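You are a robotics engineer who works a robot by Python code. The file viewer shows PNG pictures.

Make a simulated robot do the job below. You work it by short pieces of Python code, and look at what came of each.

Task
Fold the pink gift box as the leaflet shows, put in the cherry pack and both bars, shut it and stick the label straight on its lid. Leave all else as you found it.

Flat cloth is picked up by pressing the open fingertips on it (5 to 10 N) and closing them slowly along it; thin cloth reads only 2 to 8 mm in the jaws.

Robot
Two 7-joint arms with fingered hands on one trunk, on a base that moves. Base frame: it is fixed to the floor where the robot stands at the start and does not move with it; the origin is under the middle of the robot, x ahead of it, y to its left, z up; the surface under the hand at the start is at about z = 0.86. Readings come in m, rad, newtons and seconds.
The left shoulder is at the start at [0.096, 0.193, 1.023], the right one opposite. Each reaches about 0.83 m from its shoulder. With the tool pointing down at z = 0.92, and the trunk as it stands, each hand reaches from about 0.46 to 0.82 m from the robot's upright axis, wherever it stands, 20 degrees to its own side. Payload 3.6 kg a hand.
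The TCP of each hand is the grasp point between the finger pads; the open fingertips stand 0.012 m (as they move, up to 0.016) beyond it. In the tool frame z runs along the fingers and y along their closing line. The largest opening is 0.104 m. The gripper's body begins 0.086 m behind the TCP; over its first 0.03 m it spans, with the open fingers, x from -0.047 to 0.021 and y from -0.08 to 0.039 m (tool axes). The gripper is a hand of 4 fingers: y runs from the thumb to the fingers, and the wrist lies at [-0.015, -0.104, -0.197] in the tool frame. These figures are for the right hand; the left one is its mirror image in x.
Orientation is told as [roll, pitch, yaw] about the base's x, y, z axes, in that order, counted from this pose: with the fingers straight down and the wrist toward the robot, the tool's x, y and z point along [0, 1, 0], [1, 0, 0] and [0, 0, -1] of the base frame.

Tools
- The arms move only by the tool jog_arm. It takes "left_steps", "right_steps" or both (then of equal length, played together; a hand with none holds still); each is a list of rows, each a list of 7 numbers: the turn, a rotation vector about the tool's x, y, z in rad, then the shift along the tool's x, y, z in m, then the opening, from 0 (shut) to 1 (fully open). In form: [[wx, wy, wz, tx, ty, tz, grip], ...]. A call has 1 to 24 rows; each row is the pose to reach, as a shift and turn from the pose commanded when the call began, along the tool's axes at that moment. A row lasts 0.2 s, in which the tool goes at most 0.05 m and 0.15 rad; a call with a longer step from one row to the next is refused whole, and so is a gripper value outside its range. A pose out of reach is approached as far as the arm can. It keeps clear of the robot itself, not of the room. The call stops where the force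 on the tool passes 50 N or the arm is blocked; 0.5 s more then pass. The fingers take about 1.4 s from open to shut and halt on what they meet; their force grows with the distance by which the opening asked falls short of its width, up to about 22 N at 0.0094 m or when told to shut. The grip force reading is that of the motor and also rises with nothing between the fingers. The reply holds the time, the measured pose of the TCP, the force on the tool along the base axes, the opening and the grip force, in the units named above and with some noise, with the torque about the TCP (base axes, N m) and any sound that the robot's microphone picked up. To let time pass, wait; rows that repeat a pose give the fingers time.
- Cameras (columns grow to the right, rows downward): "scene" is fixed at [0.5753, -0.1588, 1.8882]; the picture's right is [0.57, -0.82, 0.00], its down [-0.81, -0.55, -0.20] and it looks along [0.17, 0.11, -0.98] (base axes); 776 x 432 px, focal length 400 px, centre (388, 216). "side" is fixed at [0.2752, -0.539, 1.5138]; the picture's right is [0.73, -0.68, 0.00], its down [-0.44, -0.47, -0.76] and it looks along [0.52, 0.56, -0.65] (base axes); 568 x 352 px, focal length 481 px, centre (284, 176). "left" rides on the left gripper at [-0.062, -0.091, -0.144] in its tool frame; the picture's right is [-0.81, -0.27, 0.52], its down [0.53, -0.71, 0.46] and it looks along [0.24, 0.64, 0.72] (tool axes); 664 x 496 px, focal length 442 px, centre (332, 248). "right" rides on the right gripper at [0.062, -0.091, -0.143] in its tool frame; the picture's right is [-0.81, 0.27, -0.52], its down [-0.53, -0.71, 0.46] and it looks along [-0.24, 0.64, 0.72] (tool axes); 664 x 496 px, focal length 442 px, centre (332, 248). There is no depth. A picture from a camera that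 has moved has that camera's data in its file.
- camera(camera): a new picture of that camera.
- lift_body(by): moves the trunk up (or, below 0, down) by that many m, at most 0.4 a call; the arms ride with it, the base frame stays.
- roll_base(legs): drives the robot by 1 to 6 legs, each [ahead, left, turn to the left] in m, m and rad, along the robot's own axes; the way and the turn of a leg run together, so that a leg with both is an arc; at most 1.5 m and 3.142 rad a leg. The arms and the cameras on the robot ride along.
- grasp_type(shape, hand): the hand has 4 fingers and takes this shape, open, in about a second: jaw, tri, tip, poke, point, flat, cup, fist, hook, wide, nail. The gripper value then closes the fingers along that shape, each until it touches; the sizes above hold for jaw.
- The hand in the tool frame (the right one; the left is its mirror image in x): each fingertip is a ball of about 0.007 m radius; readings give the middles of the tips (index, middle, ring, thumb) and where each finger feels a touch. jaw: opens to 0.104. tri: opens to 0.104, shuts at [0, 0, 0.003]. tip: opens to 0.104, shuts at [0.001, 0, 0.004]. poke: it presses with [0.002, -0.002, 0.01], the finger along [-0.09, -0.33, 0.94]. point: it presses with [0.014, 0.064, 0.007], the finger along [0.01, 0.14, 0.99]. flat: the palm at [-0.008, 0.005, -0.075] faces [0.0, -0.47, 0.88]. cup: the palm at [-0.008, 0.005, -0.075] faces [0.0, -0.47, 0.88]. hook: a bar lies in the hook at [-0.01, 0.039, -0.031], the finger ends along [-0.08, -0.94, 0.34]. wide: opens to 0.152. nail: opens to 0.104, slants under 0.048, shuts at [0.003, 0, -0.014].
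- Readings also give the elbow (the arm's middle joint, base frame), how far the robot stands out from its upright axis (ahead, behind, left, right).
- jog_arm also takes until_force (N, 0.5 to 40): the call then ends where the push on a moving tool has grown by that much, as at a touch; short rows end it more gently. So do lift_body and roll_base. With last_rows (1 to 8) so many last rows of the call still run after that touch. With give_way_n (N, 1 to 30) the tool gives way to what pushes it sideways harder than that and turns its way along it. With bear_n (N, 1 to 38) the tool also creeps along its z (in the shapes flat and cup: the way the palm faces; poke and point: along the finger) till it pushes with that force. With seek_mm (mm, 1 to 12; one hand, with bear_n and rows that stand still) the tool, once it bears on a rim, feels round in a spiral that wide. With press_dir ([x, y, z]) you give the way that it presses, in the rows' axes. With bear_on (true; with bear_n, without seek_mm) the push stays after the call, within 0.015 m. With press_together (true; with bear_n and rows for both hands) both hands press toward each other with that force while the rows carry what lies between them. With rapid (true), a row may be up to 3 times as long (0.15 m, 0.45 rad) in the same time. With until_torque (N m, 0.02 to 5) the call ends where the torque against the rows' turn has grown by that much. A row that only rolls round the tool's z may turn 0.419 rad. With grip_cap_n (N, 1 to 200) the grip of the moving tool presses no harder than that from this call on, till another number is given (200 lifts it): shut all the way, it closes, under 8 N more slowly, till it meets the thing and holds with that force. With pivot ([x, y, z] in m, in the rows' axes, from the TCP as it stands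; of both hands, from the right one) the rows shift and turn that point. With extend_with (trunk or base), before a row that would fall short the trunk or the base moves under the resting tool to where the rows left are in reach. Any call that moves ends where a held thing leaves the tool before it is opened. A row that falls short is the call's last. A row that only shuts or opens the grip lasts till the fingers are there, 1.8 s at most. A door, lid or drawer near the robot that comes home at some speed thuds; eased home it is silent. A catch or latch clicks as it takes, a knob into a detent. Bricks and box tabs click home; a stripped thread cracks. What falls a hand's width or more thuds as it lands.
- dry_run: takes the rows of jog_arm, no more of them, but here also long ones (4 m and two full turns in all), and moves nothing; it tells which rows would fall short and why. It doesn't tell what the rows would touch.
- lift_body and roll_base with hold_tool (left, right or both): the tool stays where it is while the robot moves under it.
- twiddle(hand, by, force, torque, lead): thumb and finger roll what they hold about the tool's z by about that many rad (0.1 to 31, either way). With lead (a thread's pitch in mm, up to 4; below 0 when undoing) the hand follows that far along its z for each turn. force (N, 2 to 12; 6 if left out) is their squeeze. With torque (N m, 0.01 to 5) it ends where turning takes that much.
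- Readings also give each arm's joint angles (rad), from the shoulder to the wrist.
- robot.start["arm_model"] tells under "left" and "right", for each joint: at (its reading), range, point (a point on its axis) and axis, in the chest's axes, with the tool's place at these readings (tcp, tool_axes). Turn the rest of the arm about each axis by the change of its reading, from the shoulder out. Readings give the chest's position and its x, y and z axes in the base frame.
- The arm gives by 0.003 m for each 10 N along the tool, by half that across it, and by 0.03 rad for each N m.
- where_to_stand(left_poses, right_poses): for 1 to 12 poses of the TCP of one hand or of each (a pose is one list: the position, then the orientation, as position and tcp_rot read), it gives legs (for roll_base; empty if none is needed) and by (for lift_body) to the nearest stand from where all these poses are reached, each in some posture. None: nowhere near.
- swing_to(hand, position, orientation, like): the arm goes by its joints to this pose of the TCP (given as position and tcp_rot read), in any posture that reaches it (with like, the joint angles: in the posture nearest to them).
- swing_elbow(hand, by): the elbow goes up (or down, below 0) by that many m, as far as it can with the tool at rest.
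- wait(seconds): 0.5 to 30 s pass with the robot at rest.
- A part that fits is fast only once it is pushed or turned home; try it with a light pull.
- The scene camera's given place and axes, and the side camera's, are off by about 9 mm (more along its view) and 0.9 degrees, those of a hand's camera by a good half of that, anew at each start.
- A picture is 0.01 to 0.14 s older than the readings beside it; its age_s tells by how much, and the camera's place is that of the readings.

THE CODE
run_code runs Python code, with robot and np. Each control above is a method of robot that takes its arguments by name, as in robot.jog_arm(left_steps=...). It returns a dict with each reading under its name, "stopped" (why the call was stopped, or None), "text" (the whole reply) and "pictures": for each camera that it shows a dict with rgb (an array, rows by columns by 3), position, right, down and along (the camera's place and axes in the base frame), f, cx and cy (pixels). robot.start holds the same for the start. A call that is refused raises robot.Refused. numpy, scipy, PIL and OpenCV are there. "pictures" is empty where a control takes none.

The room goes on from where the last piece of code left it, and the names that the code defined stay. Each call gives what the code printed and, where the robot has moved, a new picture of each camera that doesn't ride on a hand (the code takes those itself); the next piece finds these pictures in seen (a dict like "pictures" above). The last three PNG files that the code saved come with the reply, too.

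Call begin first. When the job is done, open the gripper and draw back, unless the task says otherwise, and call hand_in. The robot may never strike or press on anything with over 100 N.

Request:
begin()

```text
The code runs in /workdir/runs/start0.
t: 0.0
left_position: [0.5287, 0.2424, 1.0274]
left_tcp_rot: [0.001, -0.001, 0.0]
left_contact_force: [-0.4, -0.1, -0.2]
left_torque: [0.02, -0.03, -0.04]
left_grip_width: 0.1038
left_grip_force: 0.1
left_shape: jaw
left_fingertips: [[-0.0059, 0.0576, 0.003], [0.0107, 0.0595, 0.0044], [0.0276, 0.0601, 0.0005], [0.0, -0.0594, 0.0016]]
left_joint angles: [2.023, 0.833, -0.571, 1.925, 1.143, -2.011, 0.723]
left_elbow: [0.3199, 0.413, 1.0053]
right_position: [0.4981, -0.2219, 1.0282]
right_tcp_rot: [0.0, 0.0, 0.001]
right_contact_force: [-0.4, -0.4, 0.0]
right_torque: [-0.01, -0.01, 0.01]
right_grip_width: 0.1037
right_grip_force: 0.1
right_shape: jaw
right_fingertips: [[0.0061, 0.0587, 0.0027], [-0.0104, 0.0591, 0.003], [-0.0276, 0.0597, 0.0006], [0.0011, -0.0591, 0.002]]
right_joint angles: [2.089, 0.885, -0.649, 2.049, -1.883, 2.005, -2.265]
right_elbow: [0.3086, -0.4223, 1.0236]
trunk travel left (down, up): [-0.25, 0.286]
robot x, y, heading: [0.0011, -0.0014, 0.006]
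stands out: [0.605, 0.292, 0.492, 0.501]
chest position: [0.079, 0.0007, 1.034]
chest axes: [[0.8012, 0.0, -0.5984], [0.0, 1.0, 0.0], [0.5984, 0.0, 0.8012]]
at 0 s; pictures: scene, side
```

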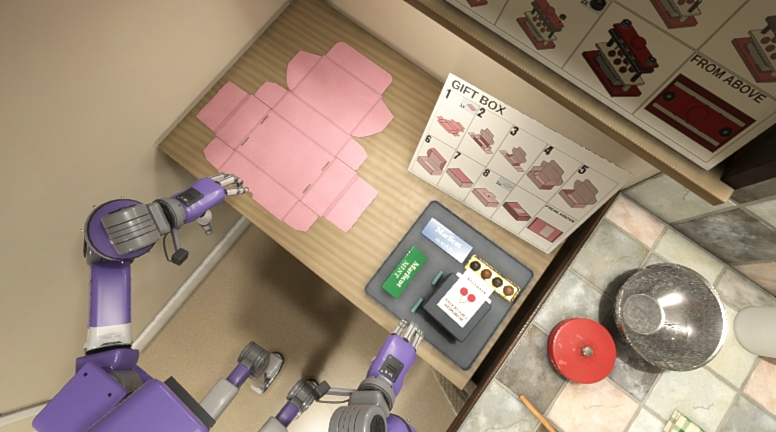

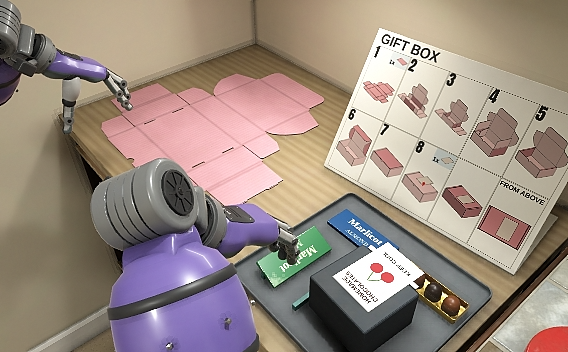

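```python
from PIL import Image
import cv2, os, json, time
print(robot.start.keys())
def save(p,name,scale=1,crop=None):
    im=p['rgb'] if isinstance(p,dict) else p
    im=Image.fromarray(np.asarray(im).astype(np.uint8))
    if crop: im=im.crop(crop)
    if scale!=1: im=im.resize((int(im.width*scale),int(im.height*scale)),Image.LANCZOS)
    im.save(name)
rl=robot.camera(camera='left'); rr=robot.camera(camera='right')
print(rl['text'])
save(rl['pictures']['left'],'l.png'); save(rr['pictures']['right'],'r.png')
sd=robot.start['pictures']['side']
save(sd,'s.png',4,(310,20,568,280))
print({k:v for k,v in sd.items() if k!='rgb'})
print(robot.start['arm_model'])
```

```text
dict_keys(['stopped', 'text', 't', 'left_position', 'left_tcp_rot', 'left_contact_force', 'left_torque', 'left_grip_width', 'left_grip_force', 'left_shape', 'left_fingertips', 'left_joint angles', 'left_elbow', 'right_position', 'right_tcp_rot', 'right_contact_force', 'right_torque', 'right_grip_width', 'right_grip_force', 'right_shape', 'right_fingertips', 'right_joint angles', 'right_elbow', 'trunk travel left (down, up)', 'robot x, y, heading', 'stands out', 'chest position', 'chest axes', 'pictures', 'arm_model'])
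taken
{'position': array([ 0.2752, -0.539 ,  1.5138]), 'right': array([ 0.7286, -0.6849,  0.    ]), 'down': array([-0.4418, -0.47  , -0.7642]), 'along': array([ 0.5234,  0.5568, -0.645 ]), 'f': 480.7, 'cx': 284.0, 'cy': 176.0, 'age_s': 0.081}
{'left': {'at': [2.02353, 0.83182, -0.57125, 1.92545, 1.14389, -2.0101, 0.72257], 'range': [[-1.15192, 2.96706], [-0.40143, 2.56563], [-2.56563, 2.56563], [0.03491, 2.51327], [-2.86234, 2.86234], [-2.00713, 2.00713], [-3.00197, 3.00197]], 'point': [[0.02, 0.1246, 0.0], [0.02, 0.1926, 0.0], [0.0767, 0.2618, 0.0276], [0.2087, 0.4126, 0.1191], [0.2051, 0.374, 0.2076], [0.1623, 0.2568, 0.3586], [0.2151, 0.2568, 0.3432]], 'axis': [[0.0, -1.0, 0.0], [-0.4374, 0.0, 0.8993], [-0.6057, -0.7392, -0.2946], [0.7957, -0.5666, -0.2143], [0.2183, 0.5982, -0.771], [-0.1849, -0.7504, -0.6346], [-0.9601, 0.0, 0.2797]], 'slides': [False, False, False, False, False, False, False], 'tcp': [0.3641, 0.2418, 0.2631], 'tool_axes': [[-0.0001, 1.0, -0.0005], [0.8012, 0.0004, 0.5984], [0.5984, -0.0003, -0.8012]]}, 'right': {'at': [2.08881, 0.88488, -0.64996, 2.04919, -1.88234, 2.00556, -2.26596], 'range': [[-1.15192, 2.96706], [-0.40143, 2.56563], [-2.56563, 2.56563], [0.03491, 2.51327], [-2.86234, 2.86234], [-2.00713, 2.00713], [-3.00197, 3.00197]], 'point': [[0.02, -0.1246, 0.0], [0.02, -0.1926, 0.0], [0.0715, -0.265, 0.0294], [0.1921, -0.4229, 0.1248], [0.1842, -0.3736, 0.2075], [0.1368, -0.2371, 0.3398], [0.1896, -0.2371, 0.3244]], 'axis': [[0.0, -1.0, 0.0], [0.4951, 0.0, -0.8688], [0.5503, -0.7738, 0.3136], [-0.8349, -0.5042, 0.2208], [-0.2421, 0.6966, 0.6754], [-0.2147, 0.6404, -0.7374], [0.9601, 0.0, -0.2795]], 'slides': [False, False, False, False, False, False, False], 'tcp': [0.3385, -0.2222, 0.2443], 'tool_axes': [[0.0, 1.0, -0.0001], [0.8011, 0.0,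 0.5986], [0.5986, -0.0001, -0.8011]]}}
at 0 s; pictures: l.png, r.png, s.png
```

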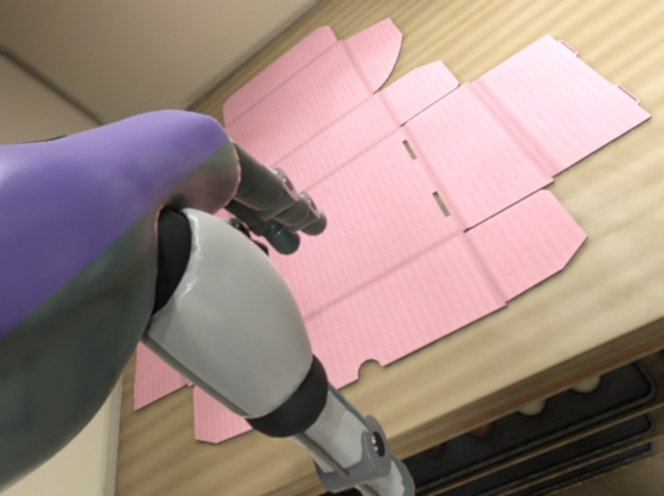

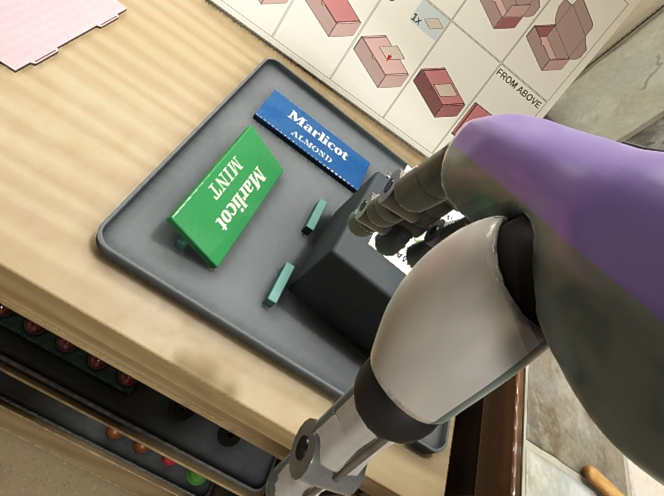

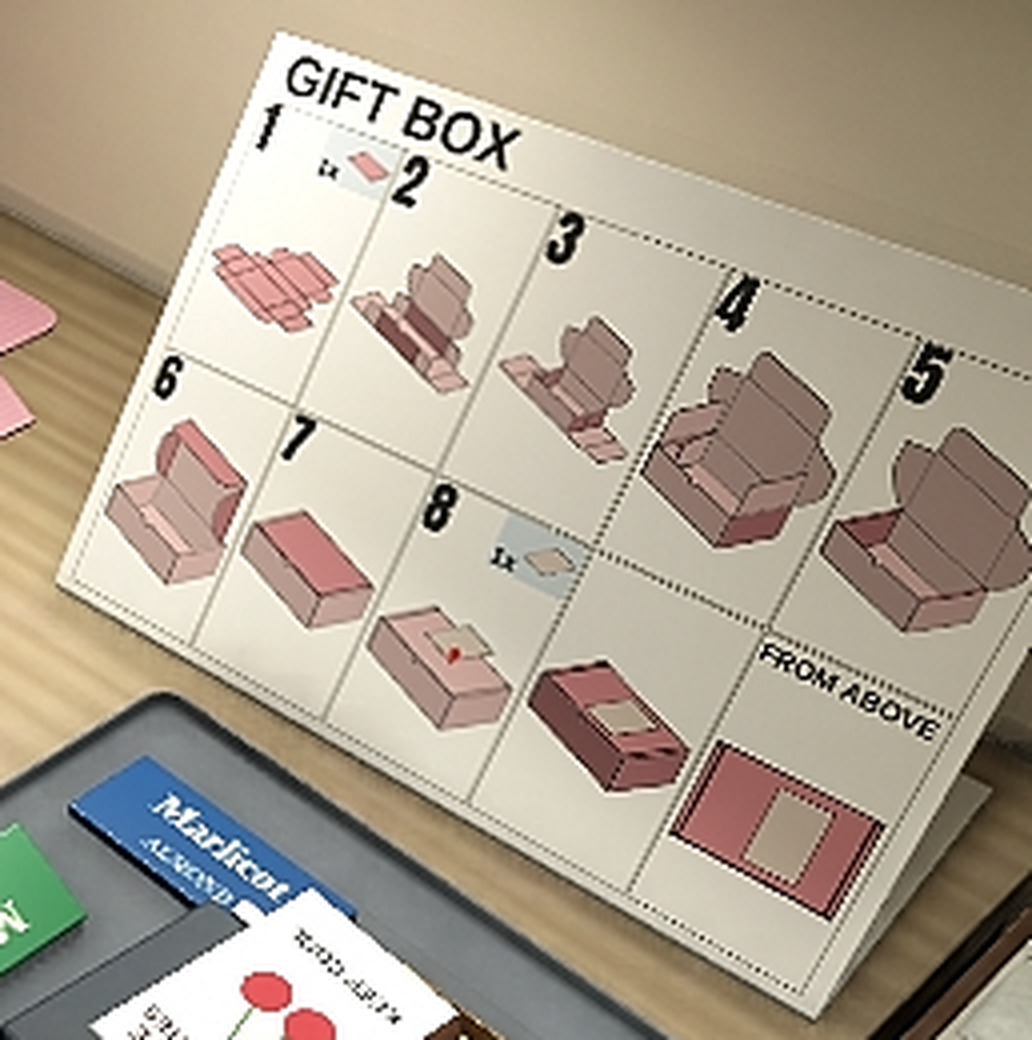

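```python
sc=robot.start['pictures']['scene']
save(sc,'a.png',4,(180,20,420,250))
save(sc,'b.png',5,(350,180,550,380))
save(sc,'c.png',5,(400,60,640,260))
print({k:v for k,v in sc.items() if k!='rgb'})
```

```text
{'position': array([ 0.5753, -0.1588,  1.8882]), 'right': array([ 0.566 , -0.8244,  0.    ]), 'down': array([-0.8073, -0.5543, -0.2024]), 'along': array([ 0.1669,  0.1146, -0.9793]), 'f': 399.7, 'cx': 388.0, 'cy': 216.0, 'age_s': 0.102}
at 0 s; pictures: a.png, b.png, c.png
```

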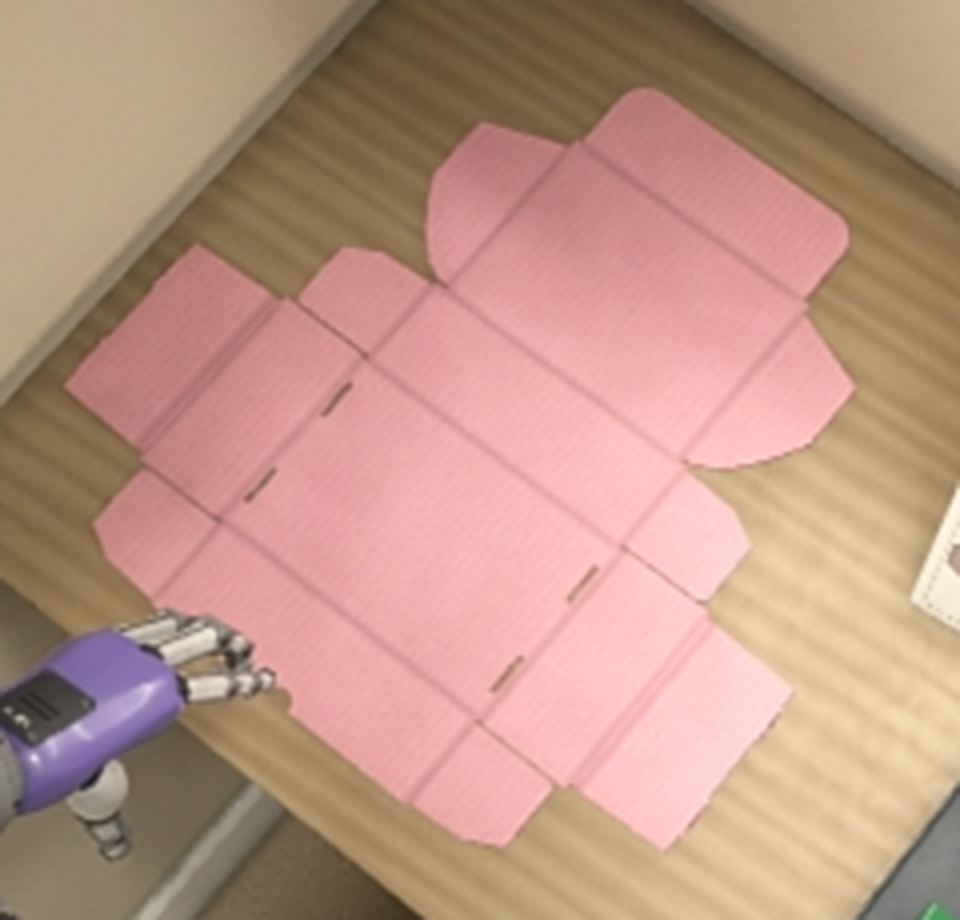

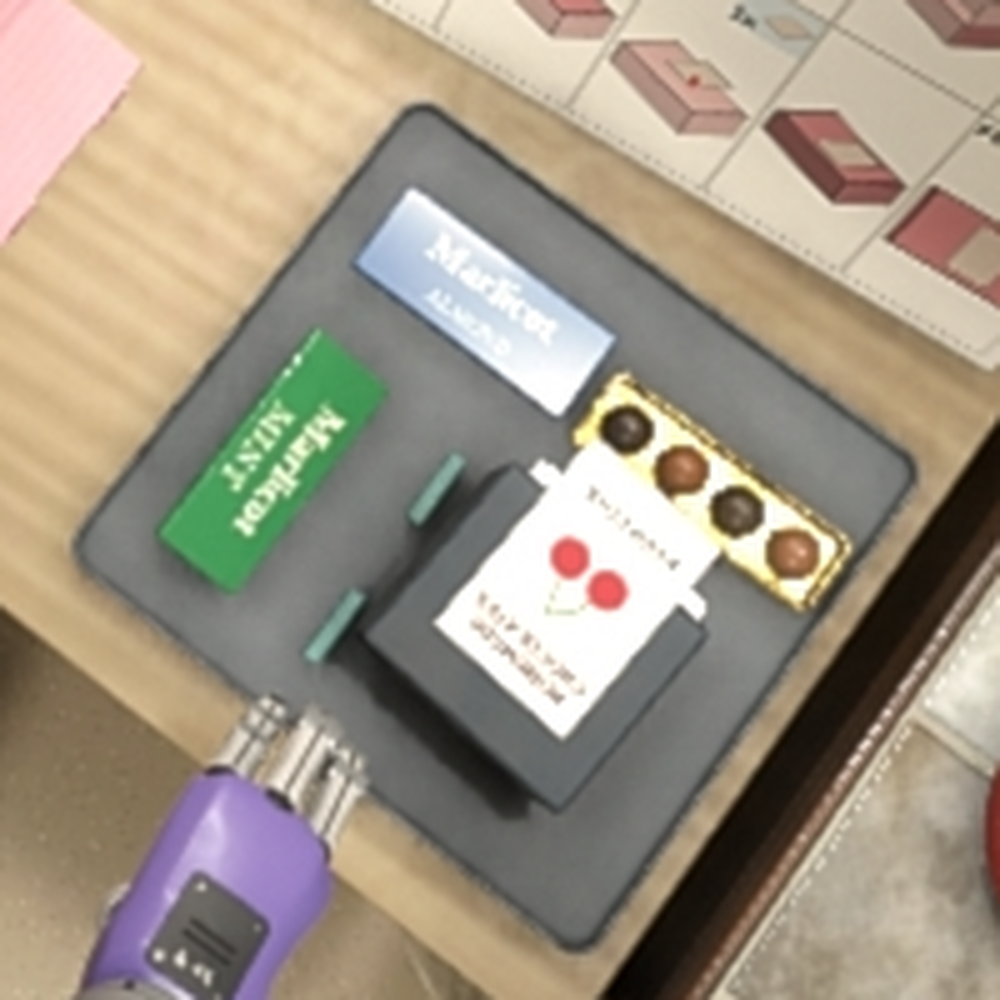

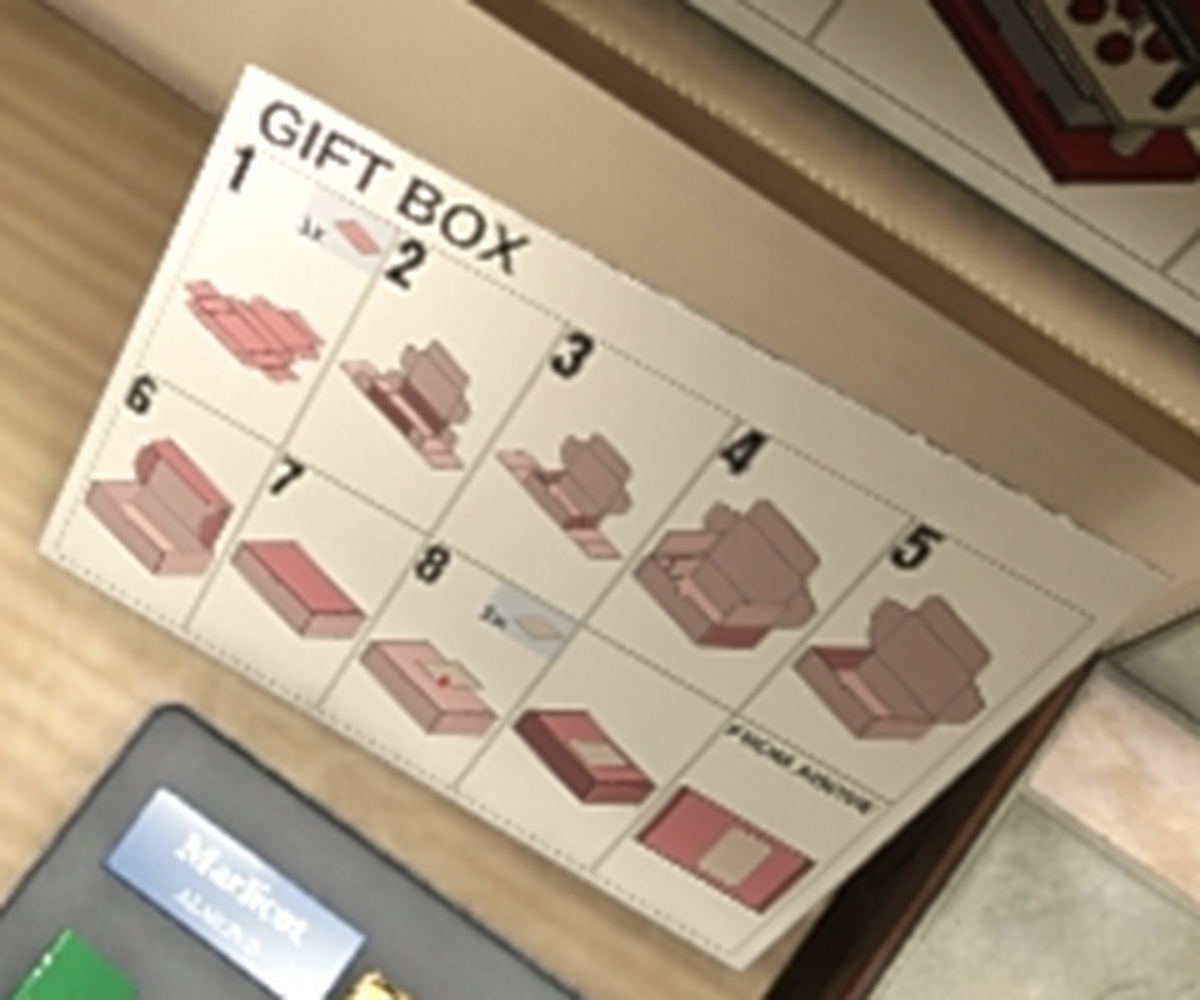

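```python
from scipy.spatial.transform import Rotation as Rot
from PIL import ImageDraw
np.set_printoptions(precision=4,suppress=True,linewidth=160)
R0=np.array([[0,1,0],[1,0,0],[0,0,-1.]]).T
def rpy2R(r): return Rot.from_euler('xyz',r).as_matrix()@R0
def R2rpy(R): return Rot.from_matrix(R@R0.T).as_euler('xyz')
def ray(p,u,v):
    d=np.array(p['along'])+(u-p['cx'])/p['f']*np.array(p['right'])+(v-p['cy'])/p['f']*np.array(p['down'])
    return np.array(p['position'],float),d/np.linalg.norm(d)
def hit(p,u,v,z=0.86):
    o,d=ray(p,u,v); return o+d*(z-o[2])/d[2]
def proj(p,X):
    X=np.asarray(X,float)-np.array(p['position'])
    zz=X@np.array(p['along'])
    return np.stack([p['cx']+p['f']*(X@np.array(p['right']))/zz,p['cy']+p['f']*(X@np.array(p['down']))/zz],-1)
def tri(obs):
    A=np.zeros((3,3));b=np.zeros(3)
    for p,u,v in obs:
        o,d=ray(p,u,v);M=np.eye(3)-np.outer(d,d);A+=M;b+=M@o
    X=np.linalg.solve(A,b)
    return X,[np.linalg.norm(proj(p,X)-[u,v]) for p,u,v in obs]
def ortho(p,x0,x1,y0,y1,z=0.86,res=0.001,grid=0.05,name=None):
    # up = +x, left = +y
    xs=np.arange(x1,x0,-res); ys=np.arange(y1,y0,-res)
    X,Y=np.meshgrid(xs,ys,indexing='ij')
    P=np.stack([X,Y,np.full_like(X,z)],-1)
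    uv=proj(p,P).astype(np.float32)
    im=cv2.remap(np.ascontiguousarray(p['rgb']).astype(np.uint8),uv[...,0]-0.5,uv[...,1]-0.5,cv2.INTER_CUBIC)
    im=Image.fromarray(im);d=ImageDraw.Draw(im,'RGBA')
    if grid:
        for x in np.arange(np.ceil(x0/grid)*grid,x1,grid):
            r=(x1-x)/res;d.line([(0,r),(im.width,r)],fill=(0,0,255,60));d.text((2,r),'%.2f'%x,fill=(0,0,160,255))
        for y in np.arange(np.ceil(y0/grid)*grid,y1,grid):
            c=(y1-y)/res;d.line([(c,0),(c,im.height)],fill=(0,0,255,60));d.text((c+2,2),'%.2f'%y,fill=(0,0,160,255))
    if name: im.save(name)
    return im
ortho(sc,0.45,1.15,-0.5,0.65,name='a.png')
ortho(sd,0.45,1.15,-0.5,0.65,name='b.png')
ortho(rl['pictures']['left'],0.45,1.15,-0.1,0.65,name='c.png')
```

```text
at 0 s; pictures: a.png, b.png, c.png
```

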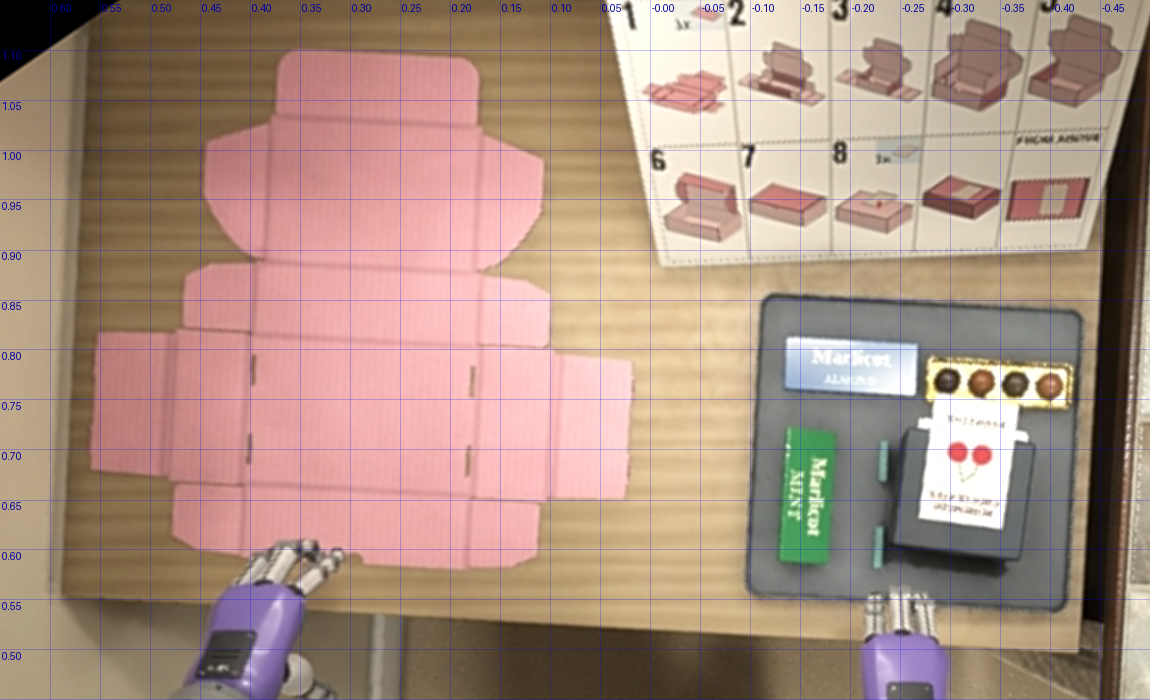

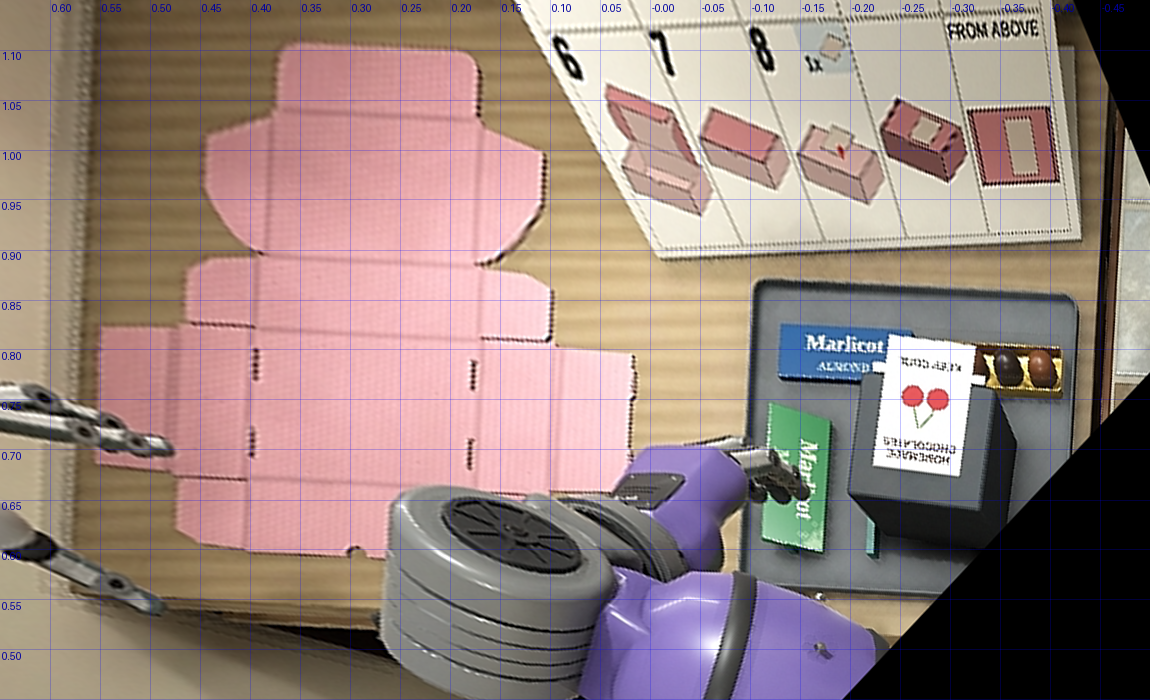

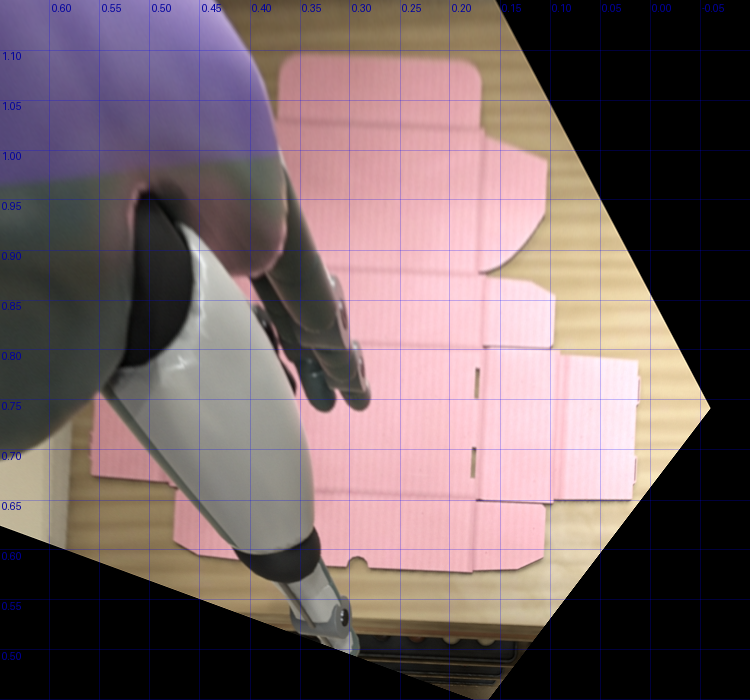

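```python
LAST=robot.start
CMD={h:[np.array(LAST[h+'_position'],float),rpy2R(LAST[h+'_tcp_rot']),1.0] for h in('left','right')}
def upd(r):
    global LAST
    if 'left_position' in r: LAST=r
    return r
def pose(h): return np.array(LAST[h+'_position'],float),rpy2R(LAST[h+'_tcp_rot'])
def sync(h=None):
    for k in ([h] if h else ['left','right']):
        p,R=pose(k);CMD[k][0]=p;CMD[k][1]=R
def st(r=None,hs=('left','right')):
    r=r or LAST
    for h in hs:
        print(h[0].upper(),'p',np.array(r[h+'_position']),'rpy',np.degrees(r[h+'_tcp_rot']).round(1),'F',r[h+'_contact_force'],'w',r[h+'_grip_width'],'gf',r[h+'_grip_force'],'elb',np.array(r[h+'_elbow']).round(3))
    ex=[l for l in r['text'].split('\n') if not any(l.startswith(k) for k in('t:','left_position','right_position','left_tcp','right_tcp','left_contact','right_contact','left_torque','right_torque','left_grip','right_grip','left_shape','right_shape','left_fingertips:','right_fingertips:','left_joint','right_joint','left_elbow','right_elbow','trunk travel','robot x','stands out','chest'))]
    if r.get('stopped') or ex: print('  stopped:',r.get('stopped'),ex)
def interp(h,wps,v=0.03,w=0.1):
    # wps: list of (p,R,g); None keeps; returns list of absolute poses
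    p,R,g=CMD[h];out=[]
    for wp in wps:
        p1=p if wp[0] is None else np.array(wp[0],float);R1=R if wp[1] is None else wp[1];g1=g if len(wp)<3 or wp[2] is None else wp[2]
        rv=Rot.from_matrix(R.T@R1).as_rotvec()
        n=max(1,int(np.ceil(max(np.linalg.norm(p1-p)/v,np.linalg.norm(rv)/w)-1e-6)))
        for i in range(1,n+1):
            s=i/n;out.append((p+(p1-p)*s,R@Rot.from_rotvec(rv*s).as_matrix(),g+(g1-g)*s))
        p,R,g=p1,R1,g1
    return out
def rows(h,ps):
    p0,Rr,_=CMD[h]
    return [[*map(float,Rot.from_matrix(Rr.T@R).as_rotvec()),*map(float,Rr.T@(p-p0)),float(np.clip(g,0,1))] for p,R,g in ps]
def play(L=None,Rt=None,quiet=False,**kw):
    n=max(len(L or []),len(Rt or []))
    if L: L=list(L)+[L[-1]]*(n-len(L))
    if Rt: Rt=list(Rt)+[Rt[-1]]*(n-len(Rt))
    for i in range(0,n,24):
        a={}
        if L: a['left_steps']=rows('left',L[i:i+24])
        if Rt: a['right_steps']=rows('right',Rt[i:i+24])
        r=upd(robot.jog_arm(**a,**kw))
        bad=bool(r['stopped'])
        for h,P in(('left',L),('right',Rt)):
            if not P: continue
            e=P[i:i+24][-1]
            CMD[h]=[e[0].copy(),e[1].copy(),e[2]]
            if r['stopped'] or 'bear_n' in kw or 'give_way_n' in kw: sync(h)
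            elif np.linalg.norm(pose(h)[0]-e[0])>0.012: print('!! off by',pose(h)[0]-e[0]);sync(h);bad=True
        if bad: break
    if not quiet or bad: st(r,[h for h,P in(('left',L),('right',Rt)) if P])
    return r
def go(h,p=None,R=None,g=None,v=0.03,w=0.1,**kw):
    ps=interp(h,[(p,R,g)],v,w)
    return play(ps,None,**kw) if h=='left' else play(None,ps,**kw)
def path(h,wps,v=0.03,w=0.1,**kw):
    ps=interp(h,wps,v,w)
    return play(ps,None,**kw) if h=='left' else play(None,ps,**kw)
def dry(h,wps):
    ps=[];p,R,g=CMD[h]
    for wp in wps:
        p=p if wp[0] is None else np.array(wp[0],float);R=R if wp[1] is None else wp[1];ps.append((p,R,g))
    r=robot.dry_run(**{h+'_steps':rows(h,ps)});print(r['text']);return r
def D(r=0,p=0,y=0): return rpy2R(np.radians([r,p,y]))
def cam(c): return robot.camera(camera=c)['pictures'][c]
dry('right',[([0.62,-0.27,1.08],D(0,-25,0))])
dry('right',[([0.72,-0.30,1.08],D(0,-35,0))])
```

```text
every row is in reach
right fingertips at the last pose, as now bent (base frame): [[0.673, -0.264, 1.101], [0.674, -0.281, 1.101], [0.673, -0.298, 1.104], [0.567, -0.27, 1.053]]
every row is in reach
right fingertips at the last pose, as now bent (base frame): [[0.768, -0.294, 1.11], [0.77, -0.312, 1.11], [0.767, -0.328, 1.113], [0.672, -0.3, 1.044]]
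at 0 s; pictures: scene, side
```

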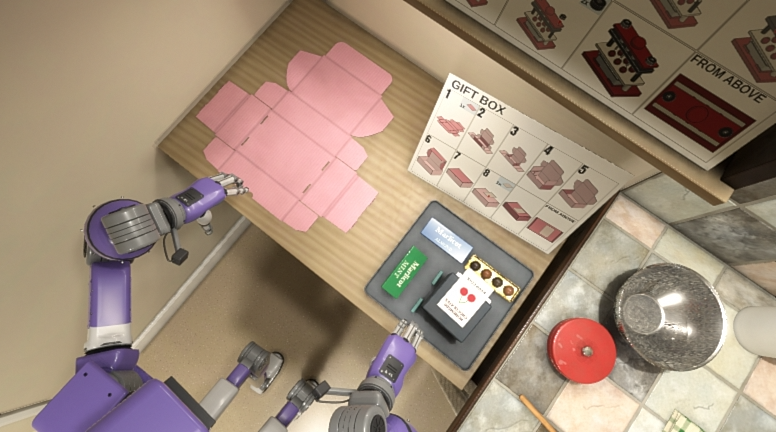

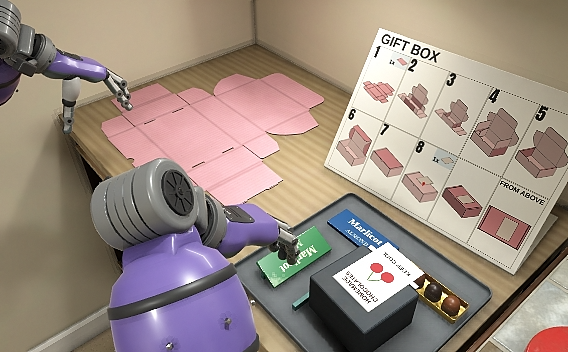

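```python
go('right',[0.66,-0.34,1.06],D(0,-5,0))
p1=cam('right');save(p1,'a.png',1.8)
go('right',[0.76,-0.30,1.10],D(0,-30,0))
p2=cam('right');save(p2,'b.png',1.8)
```

```text
R p [ 0.6581 -0.3417  1.0591] rpy [ 0.1 -4.8 -0.1] F [-0.1, -0.6, -0.3] w 0.1035 gf 0.1 elb [ 0.321 -0.407  1.061]
  stopped: None ["right joints allow a turn about the tool's z of: [1.745, 0.0]"]
R p [ 0.7586 -0.3009  1.1009] rpy [ -0.1 -30.   -0.1] F [-0.2, 0.2, 0.8] w 0.1035 gf 0.1 elb [ 0.347 -0.378  1.05 ]
  stopped: None ["right joints allow a turn about the tool's z of: [1.571, -0.175]"]
at 3 s; pictures: scene, side, a.png, b.png
```

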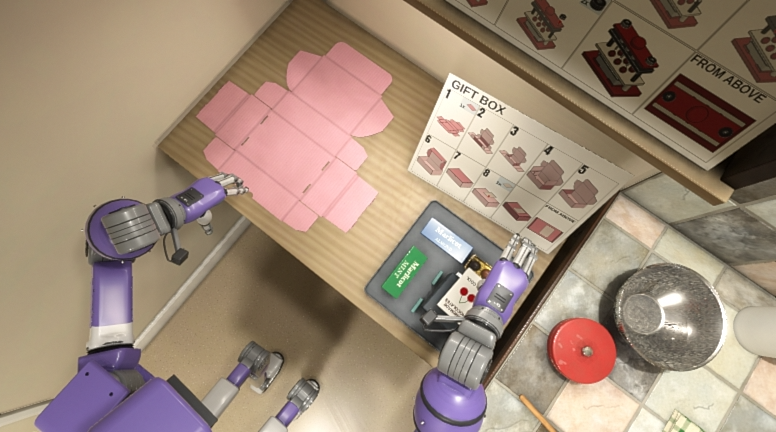

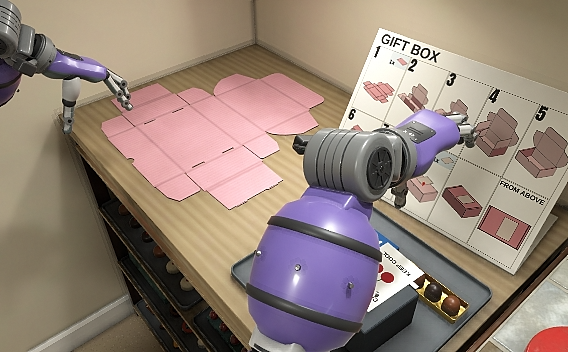

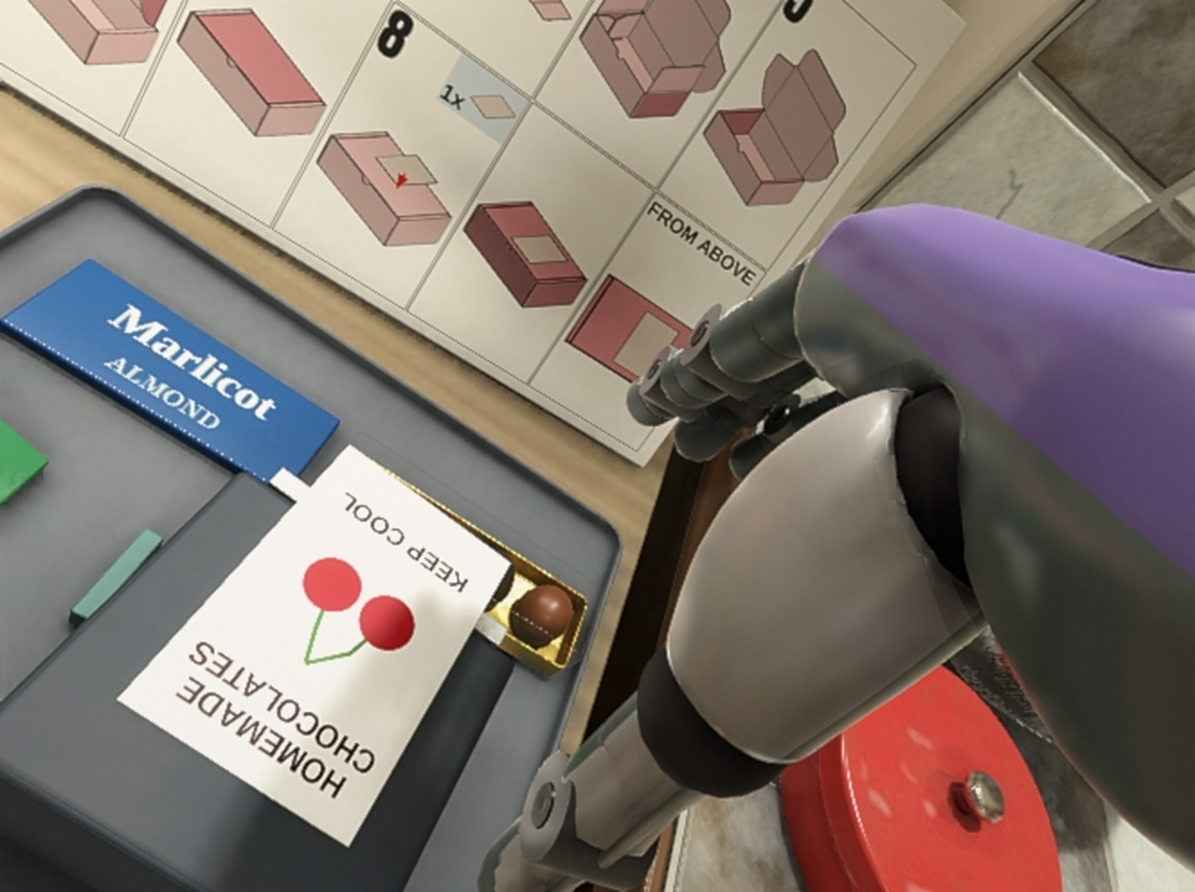

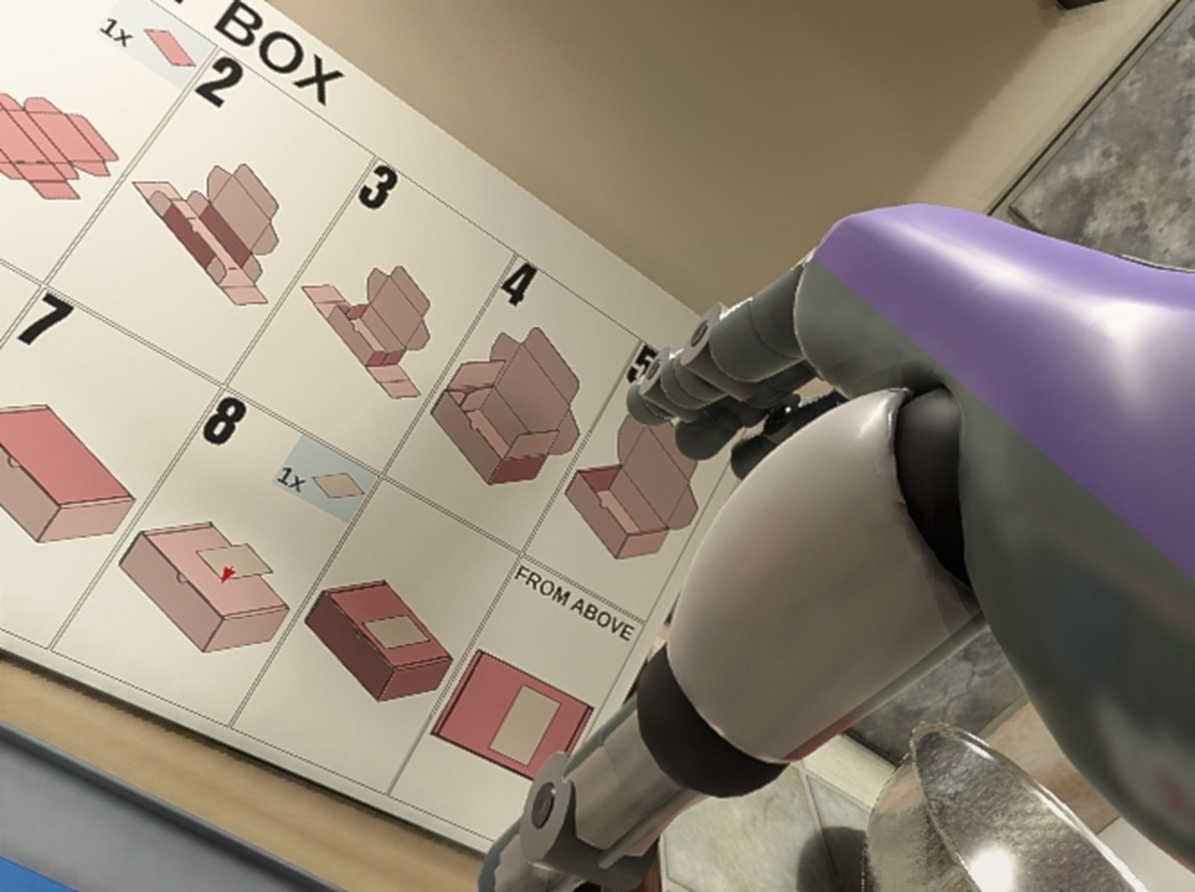

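```python
go('right',[0.80,-0.16,1.10],D(0,-35,0))
p3=cam('right');save(p3,'a.png',1.8)
go('right',[0.80,-0.18,1.04],D(0,-20,0))
p4=cam('right');save(p4,'b.png',1.8)
go('right',[0.78,-0.40,1.06],D(0,-15,0))
p5=cam('right');save(p5,'c.png',1.8)
```

```text
R p [ 0.8005 -0.1592  1.1012] rpy [  0.1 -35.   -0.2] F [0.8, 0.4, -0.1] w 0.1035 gf 0.1 elb [ 0.385 -0.304  1.059]
  stopped: None ["right joints allow a turn about the tool's z of: [1.047, -0.349]"]
R p [ 0.7991 -0.1781  1.0391] rpy [  0.1 -20.1   0. ] F [0.2, 0.7, 0.6] w 0.1035 gf 0.1 elb [ 0.393 -0.288  1.06 ]
  stopped: None ["right joints allow a turn about the tool's z of: [0.873, -0.175]"]
!! off by [ 0.0039  0.0724 -0.0067]
R p [ 0.7839 -0.3276  1.0533] rpy [  0.1 -16.8  -0.3] F [-0.8, -0.7, -0.2] w 0.1035 gf 0.0 elb [ 0.353 -0.342  1.116]
  stopped: None ['right hand out of reach, approached as far as the arm can: row 6 (row 6: joint 7 at its end (1 is at the shoulder); short by 0.018 m and 0.017 rad)', "right joints allow a turn about the tool's z of: [0.873, 0.0]"]
at 8 s; pictures: scene, side, a.png, b.png, c.png
```

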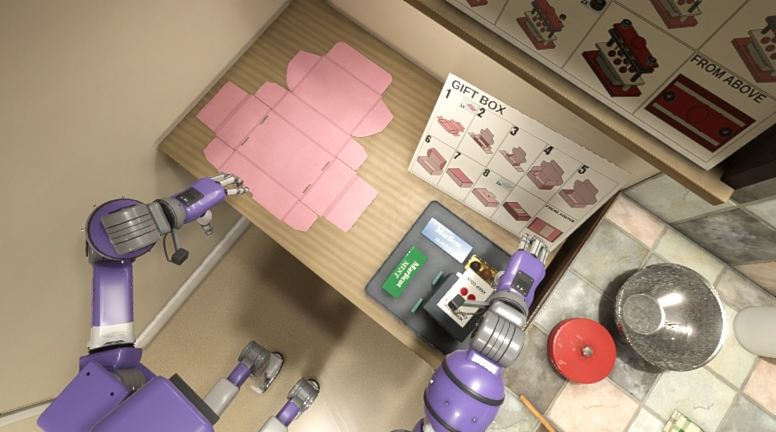

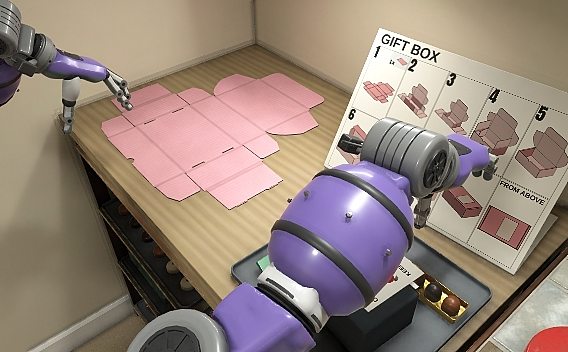

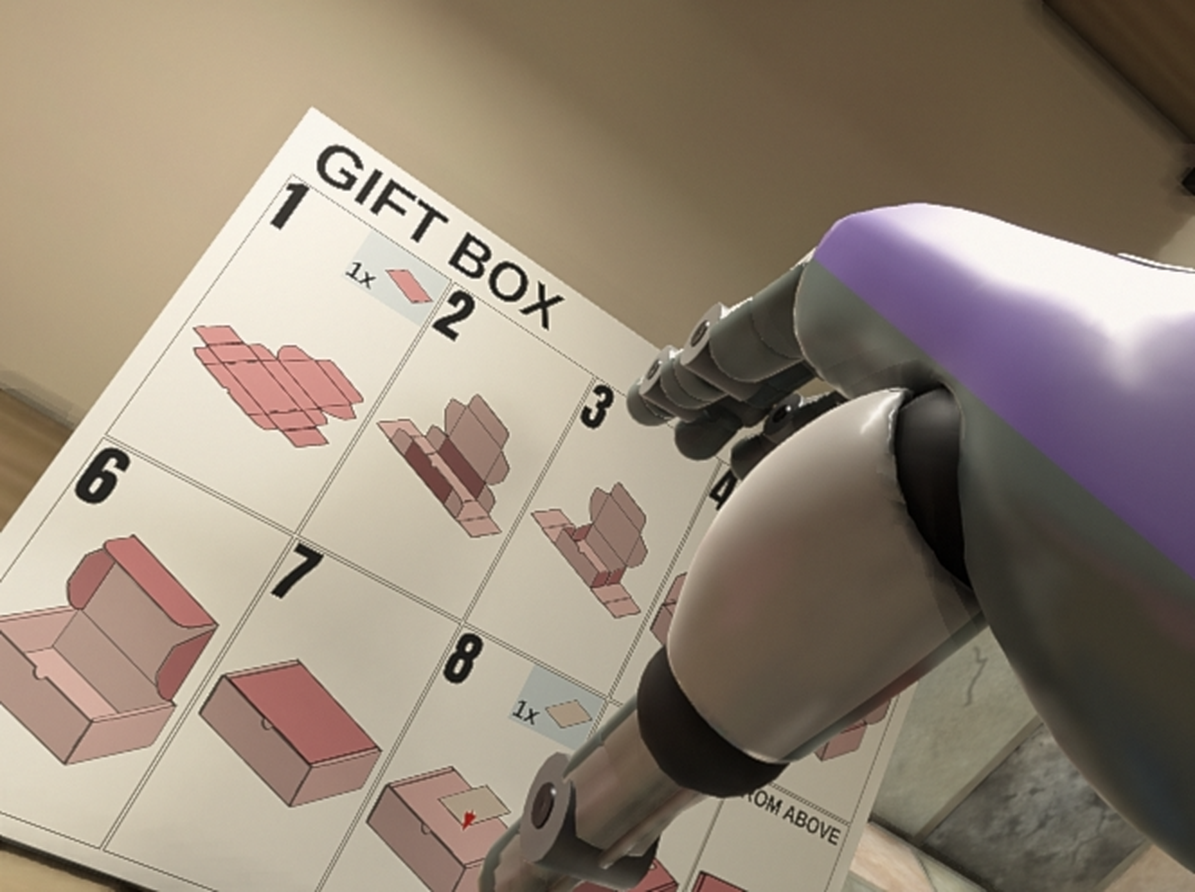

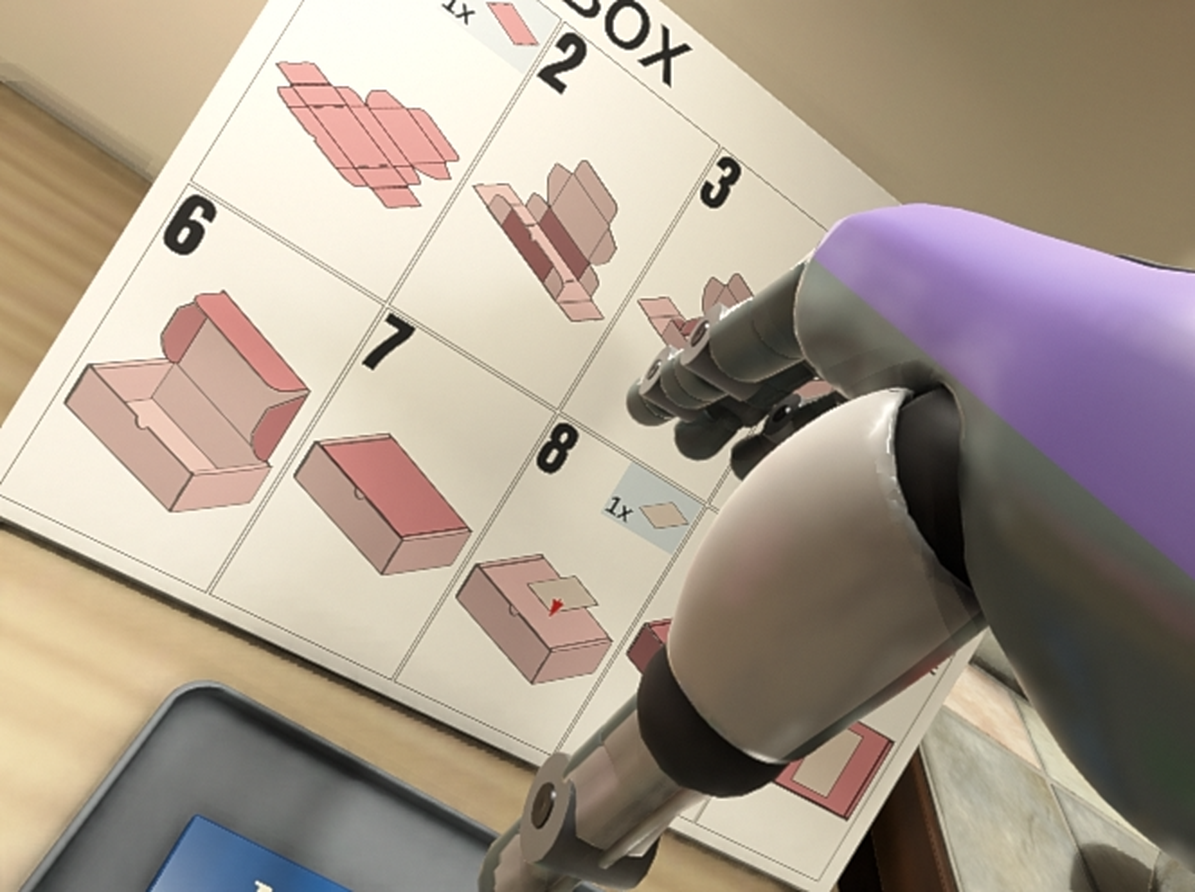

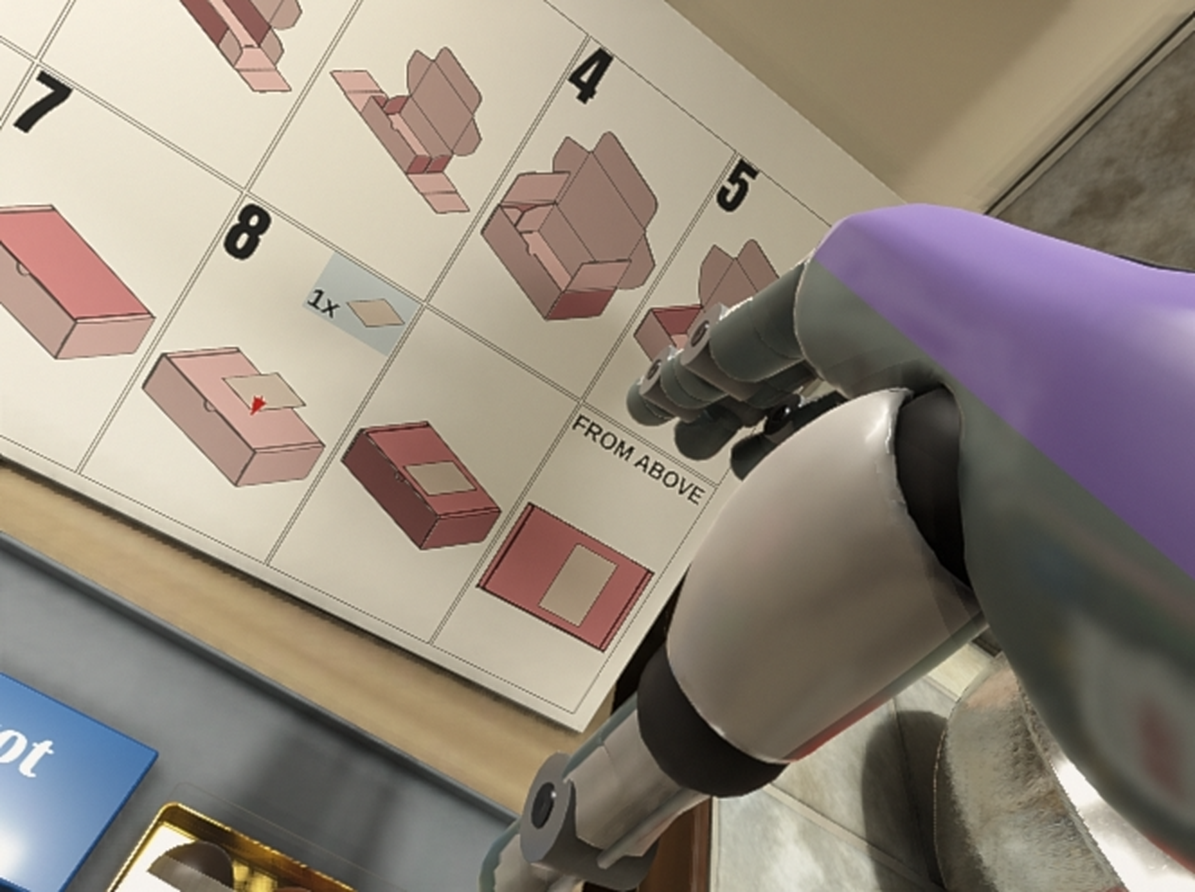

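```python
src=np.float32([[529,503],[654,573],[604,651],[478,584]])/1.8
dst=np.float32([[100,100],[100+4*236,100],[100+4*236,100+4*156],[100,100+4*156]])
H=cv2.getPerspectiveTransform(src-0.5,dst)
save(cv2.warpPerspective(np.ascontiguousarray(p5['rgb']),H,(1150,830),flags=cv2.INTER_CUBIC),'a.png')
save(p5,'b.png',4,(170,10,400,190))
save(p4,'c.png',4,(20,140,280,330))
go('right',[0.60,-0.25,1.08],D(0,-20,0))
```

```text
R p [ 0.6    -0.2501  1.0781] rpy [ -0.1 -20.    0.3] F [0.3, 0.6, -0.4] w 0.1035 gf 0.1 elb [ 0.255 -0.453  1.098]
  stopped: None ["right joints allow a turn about the tool's z of: [1.92, -0.349]"]
at 10 s; pictures: scene, side, a.png, b.png, c.png
```

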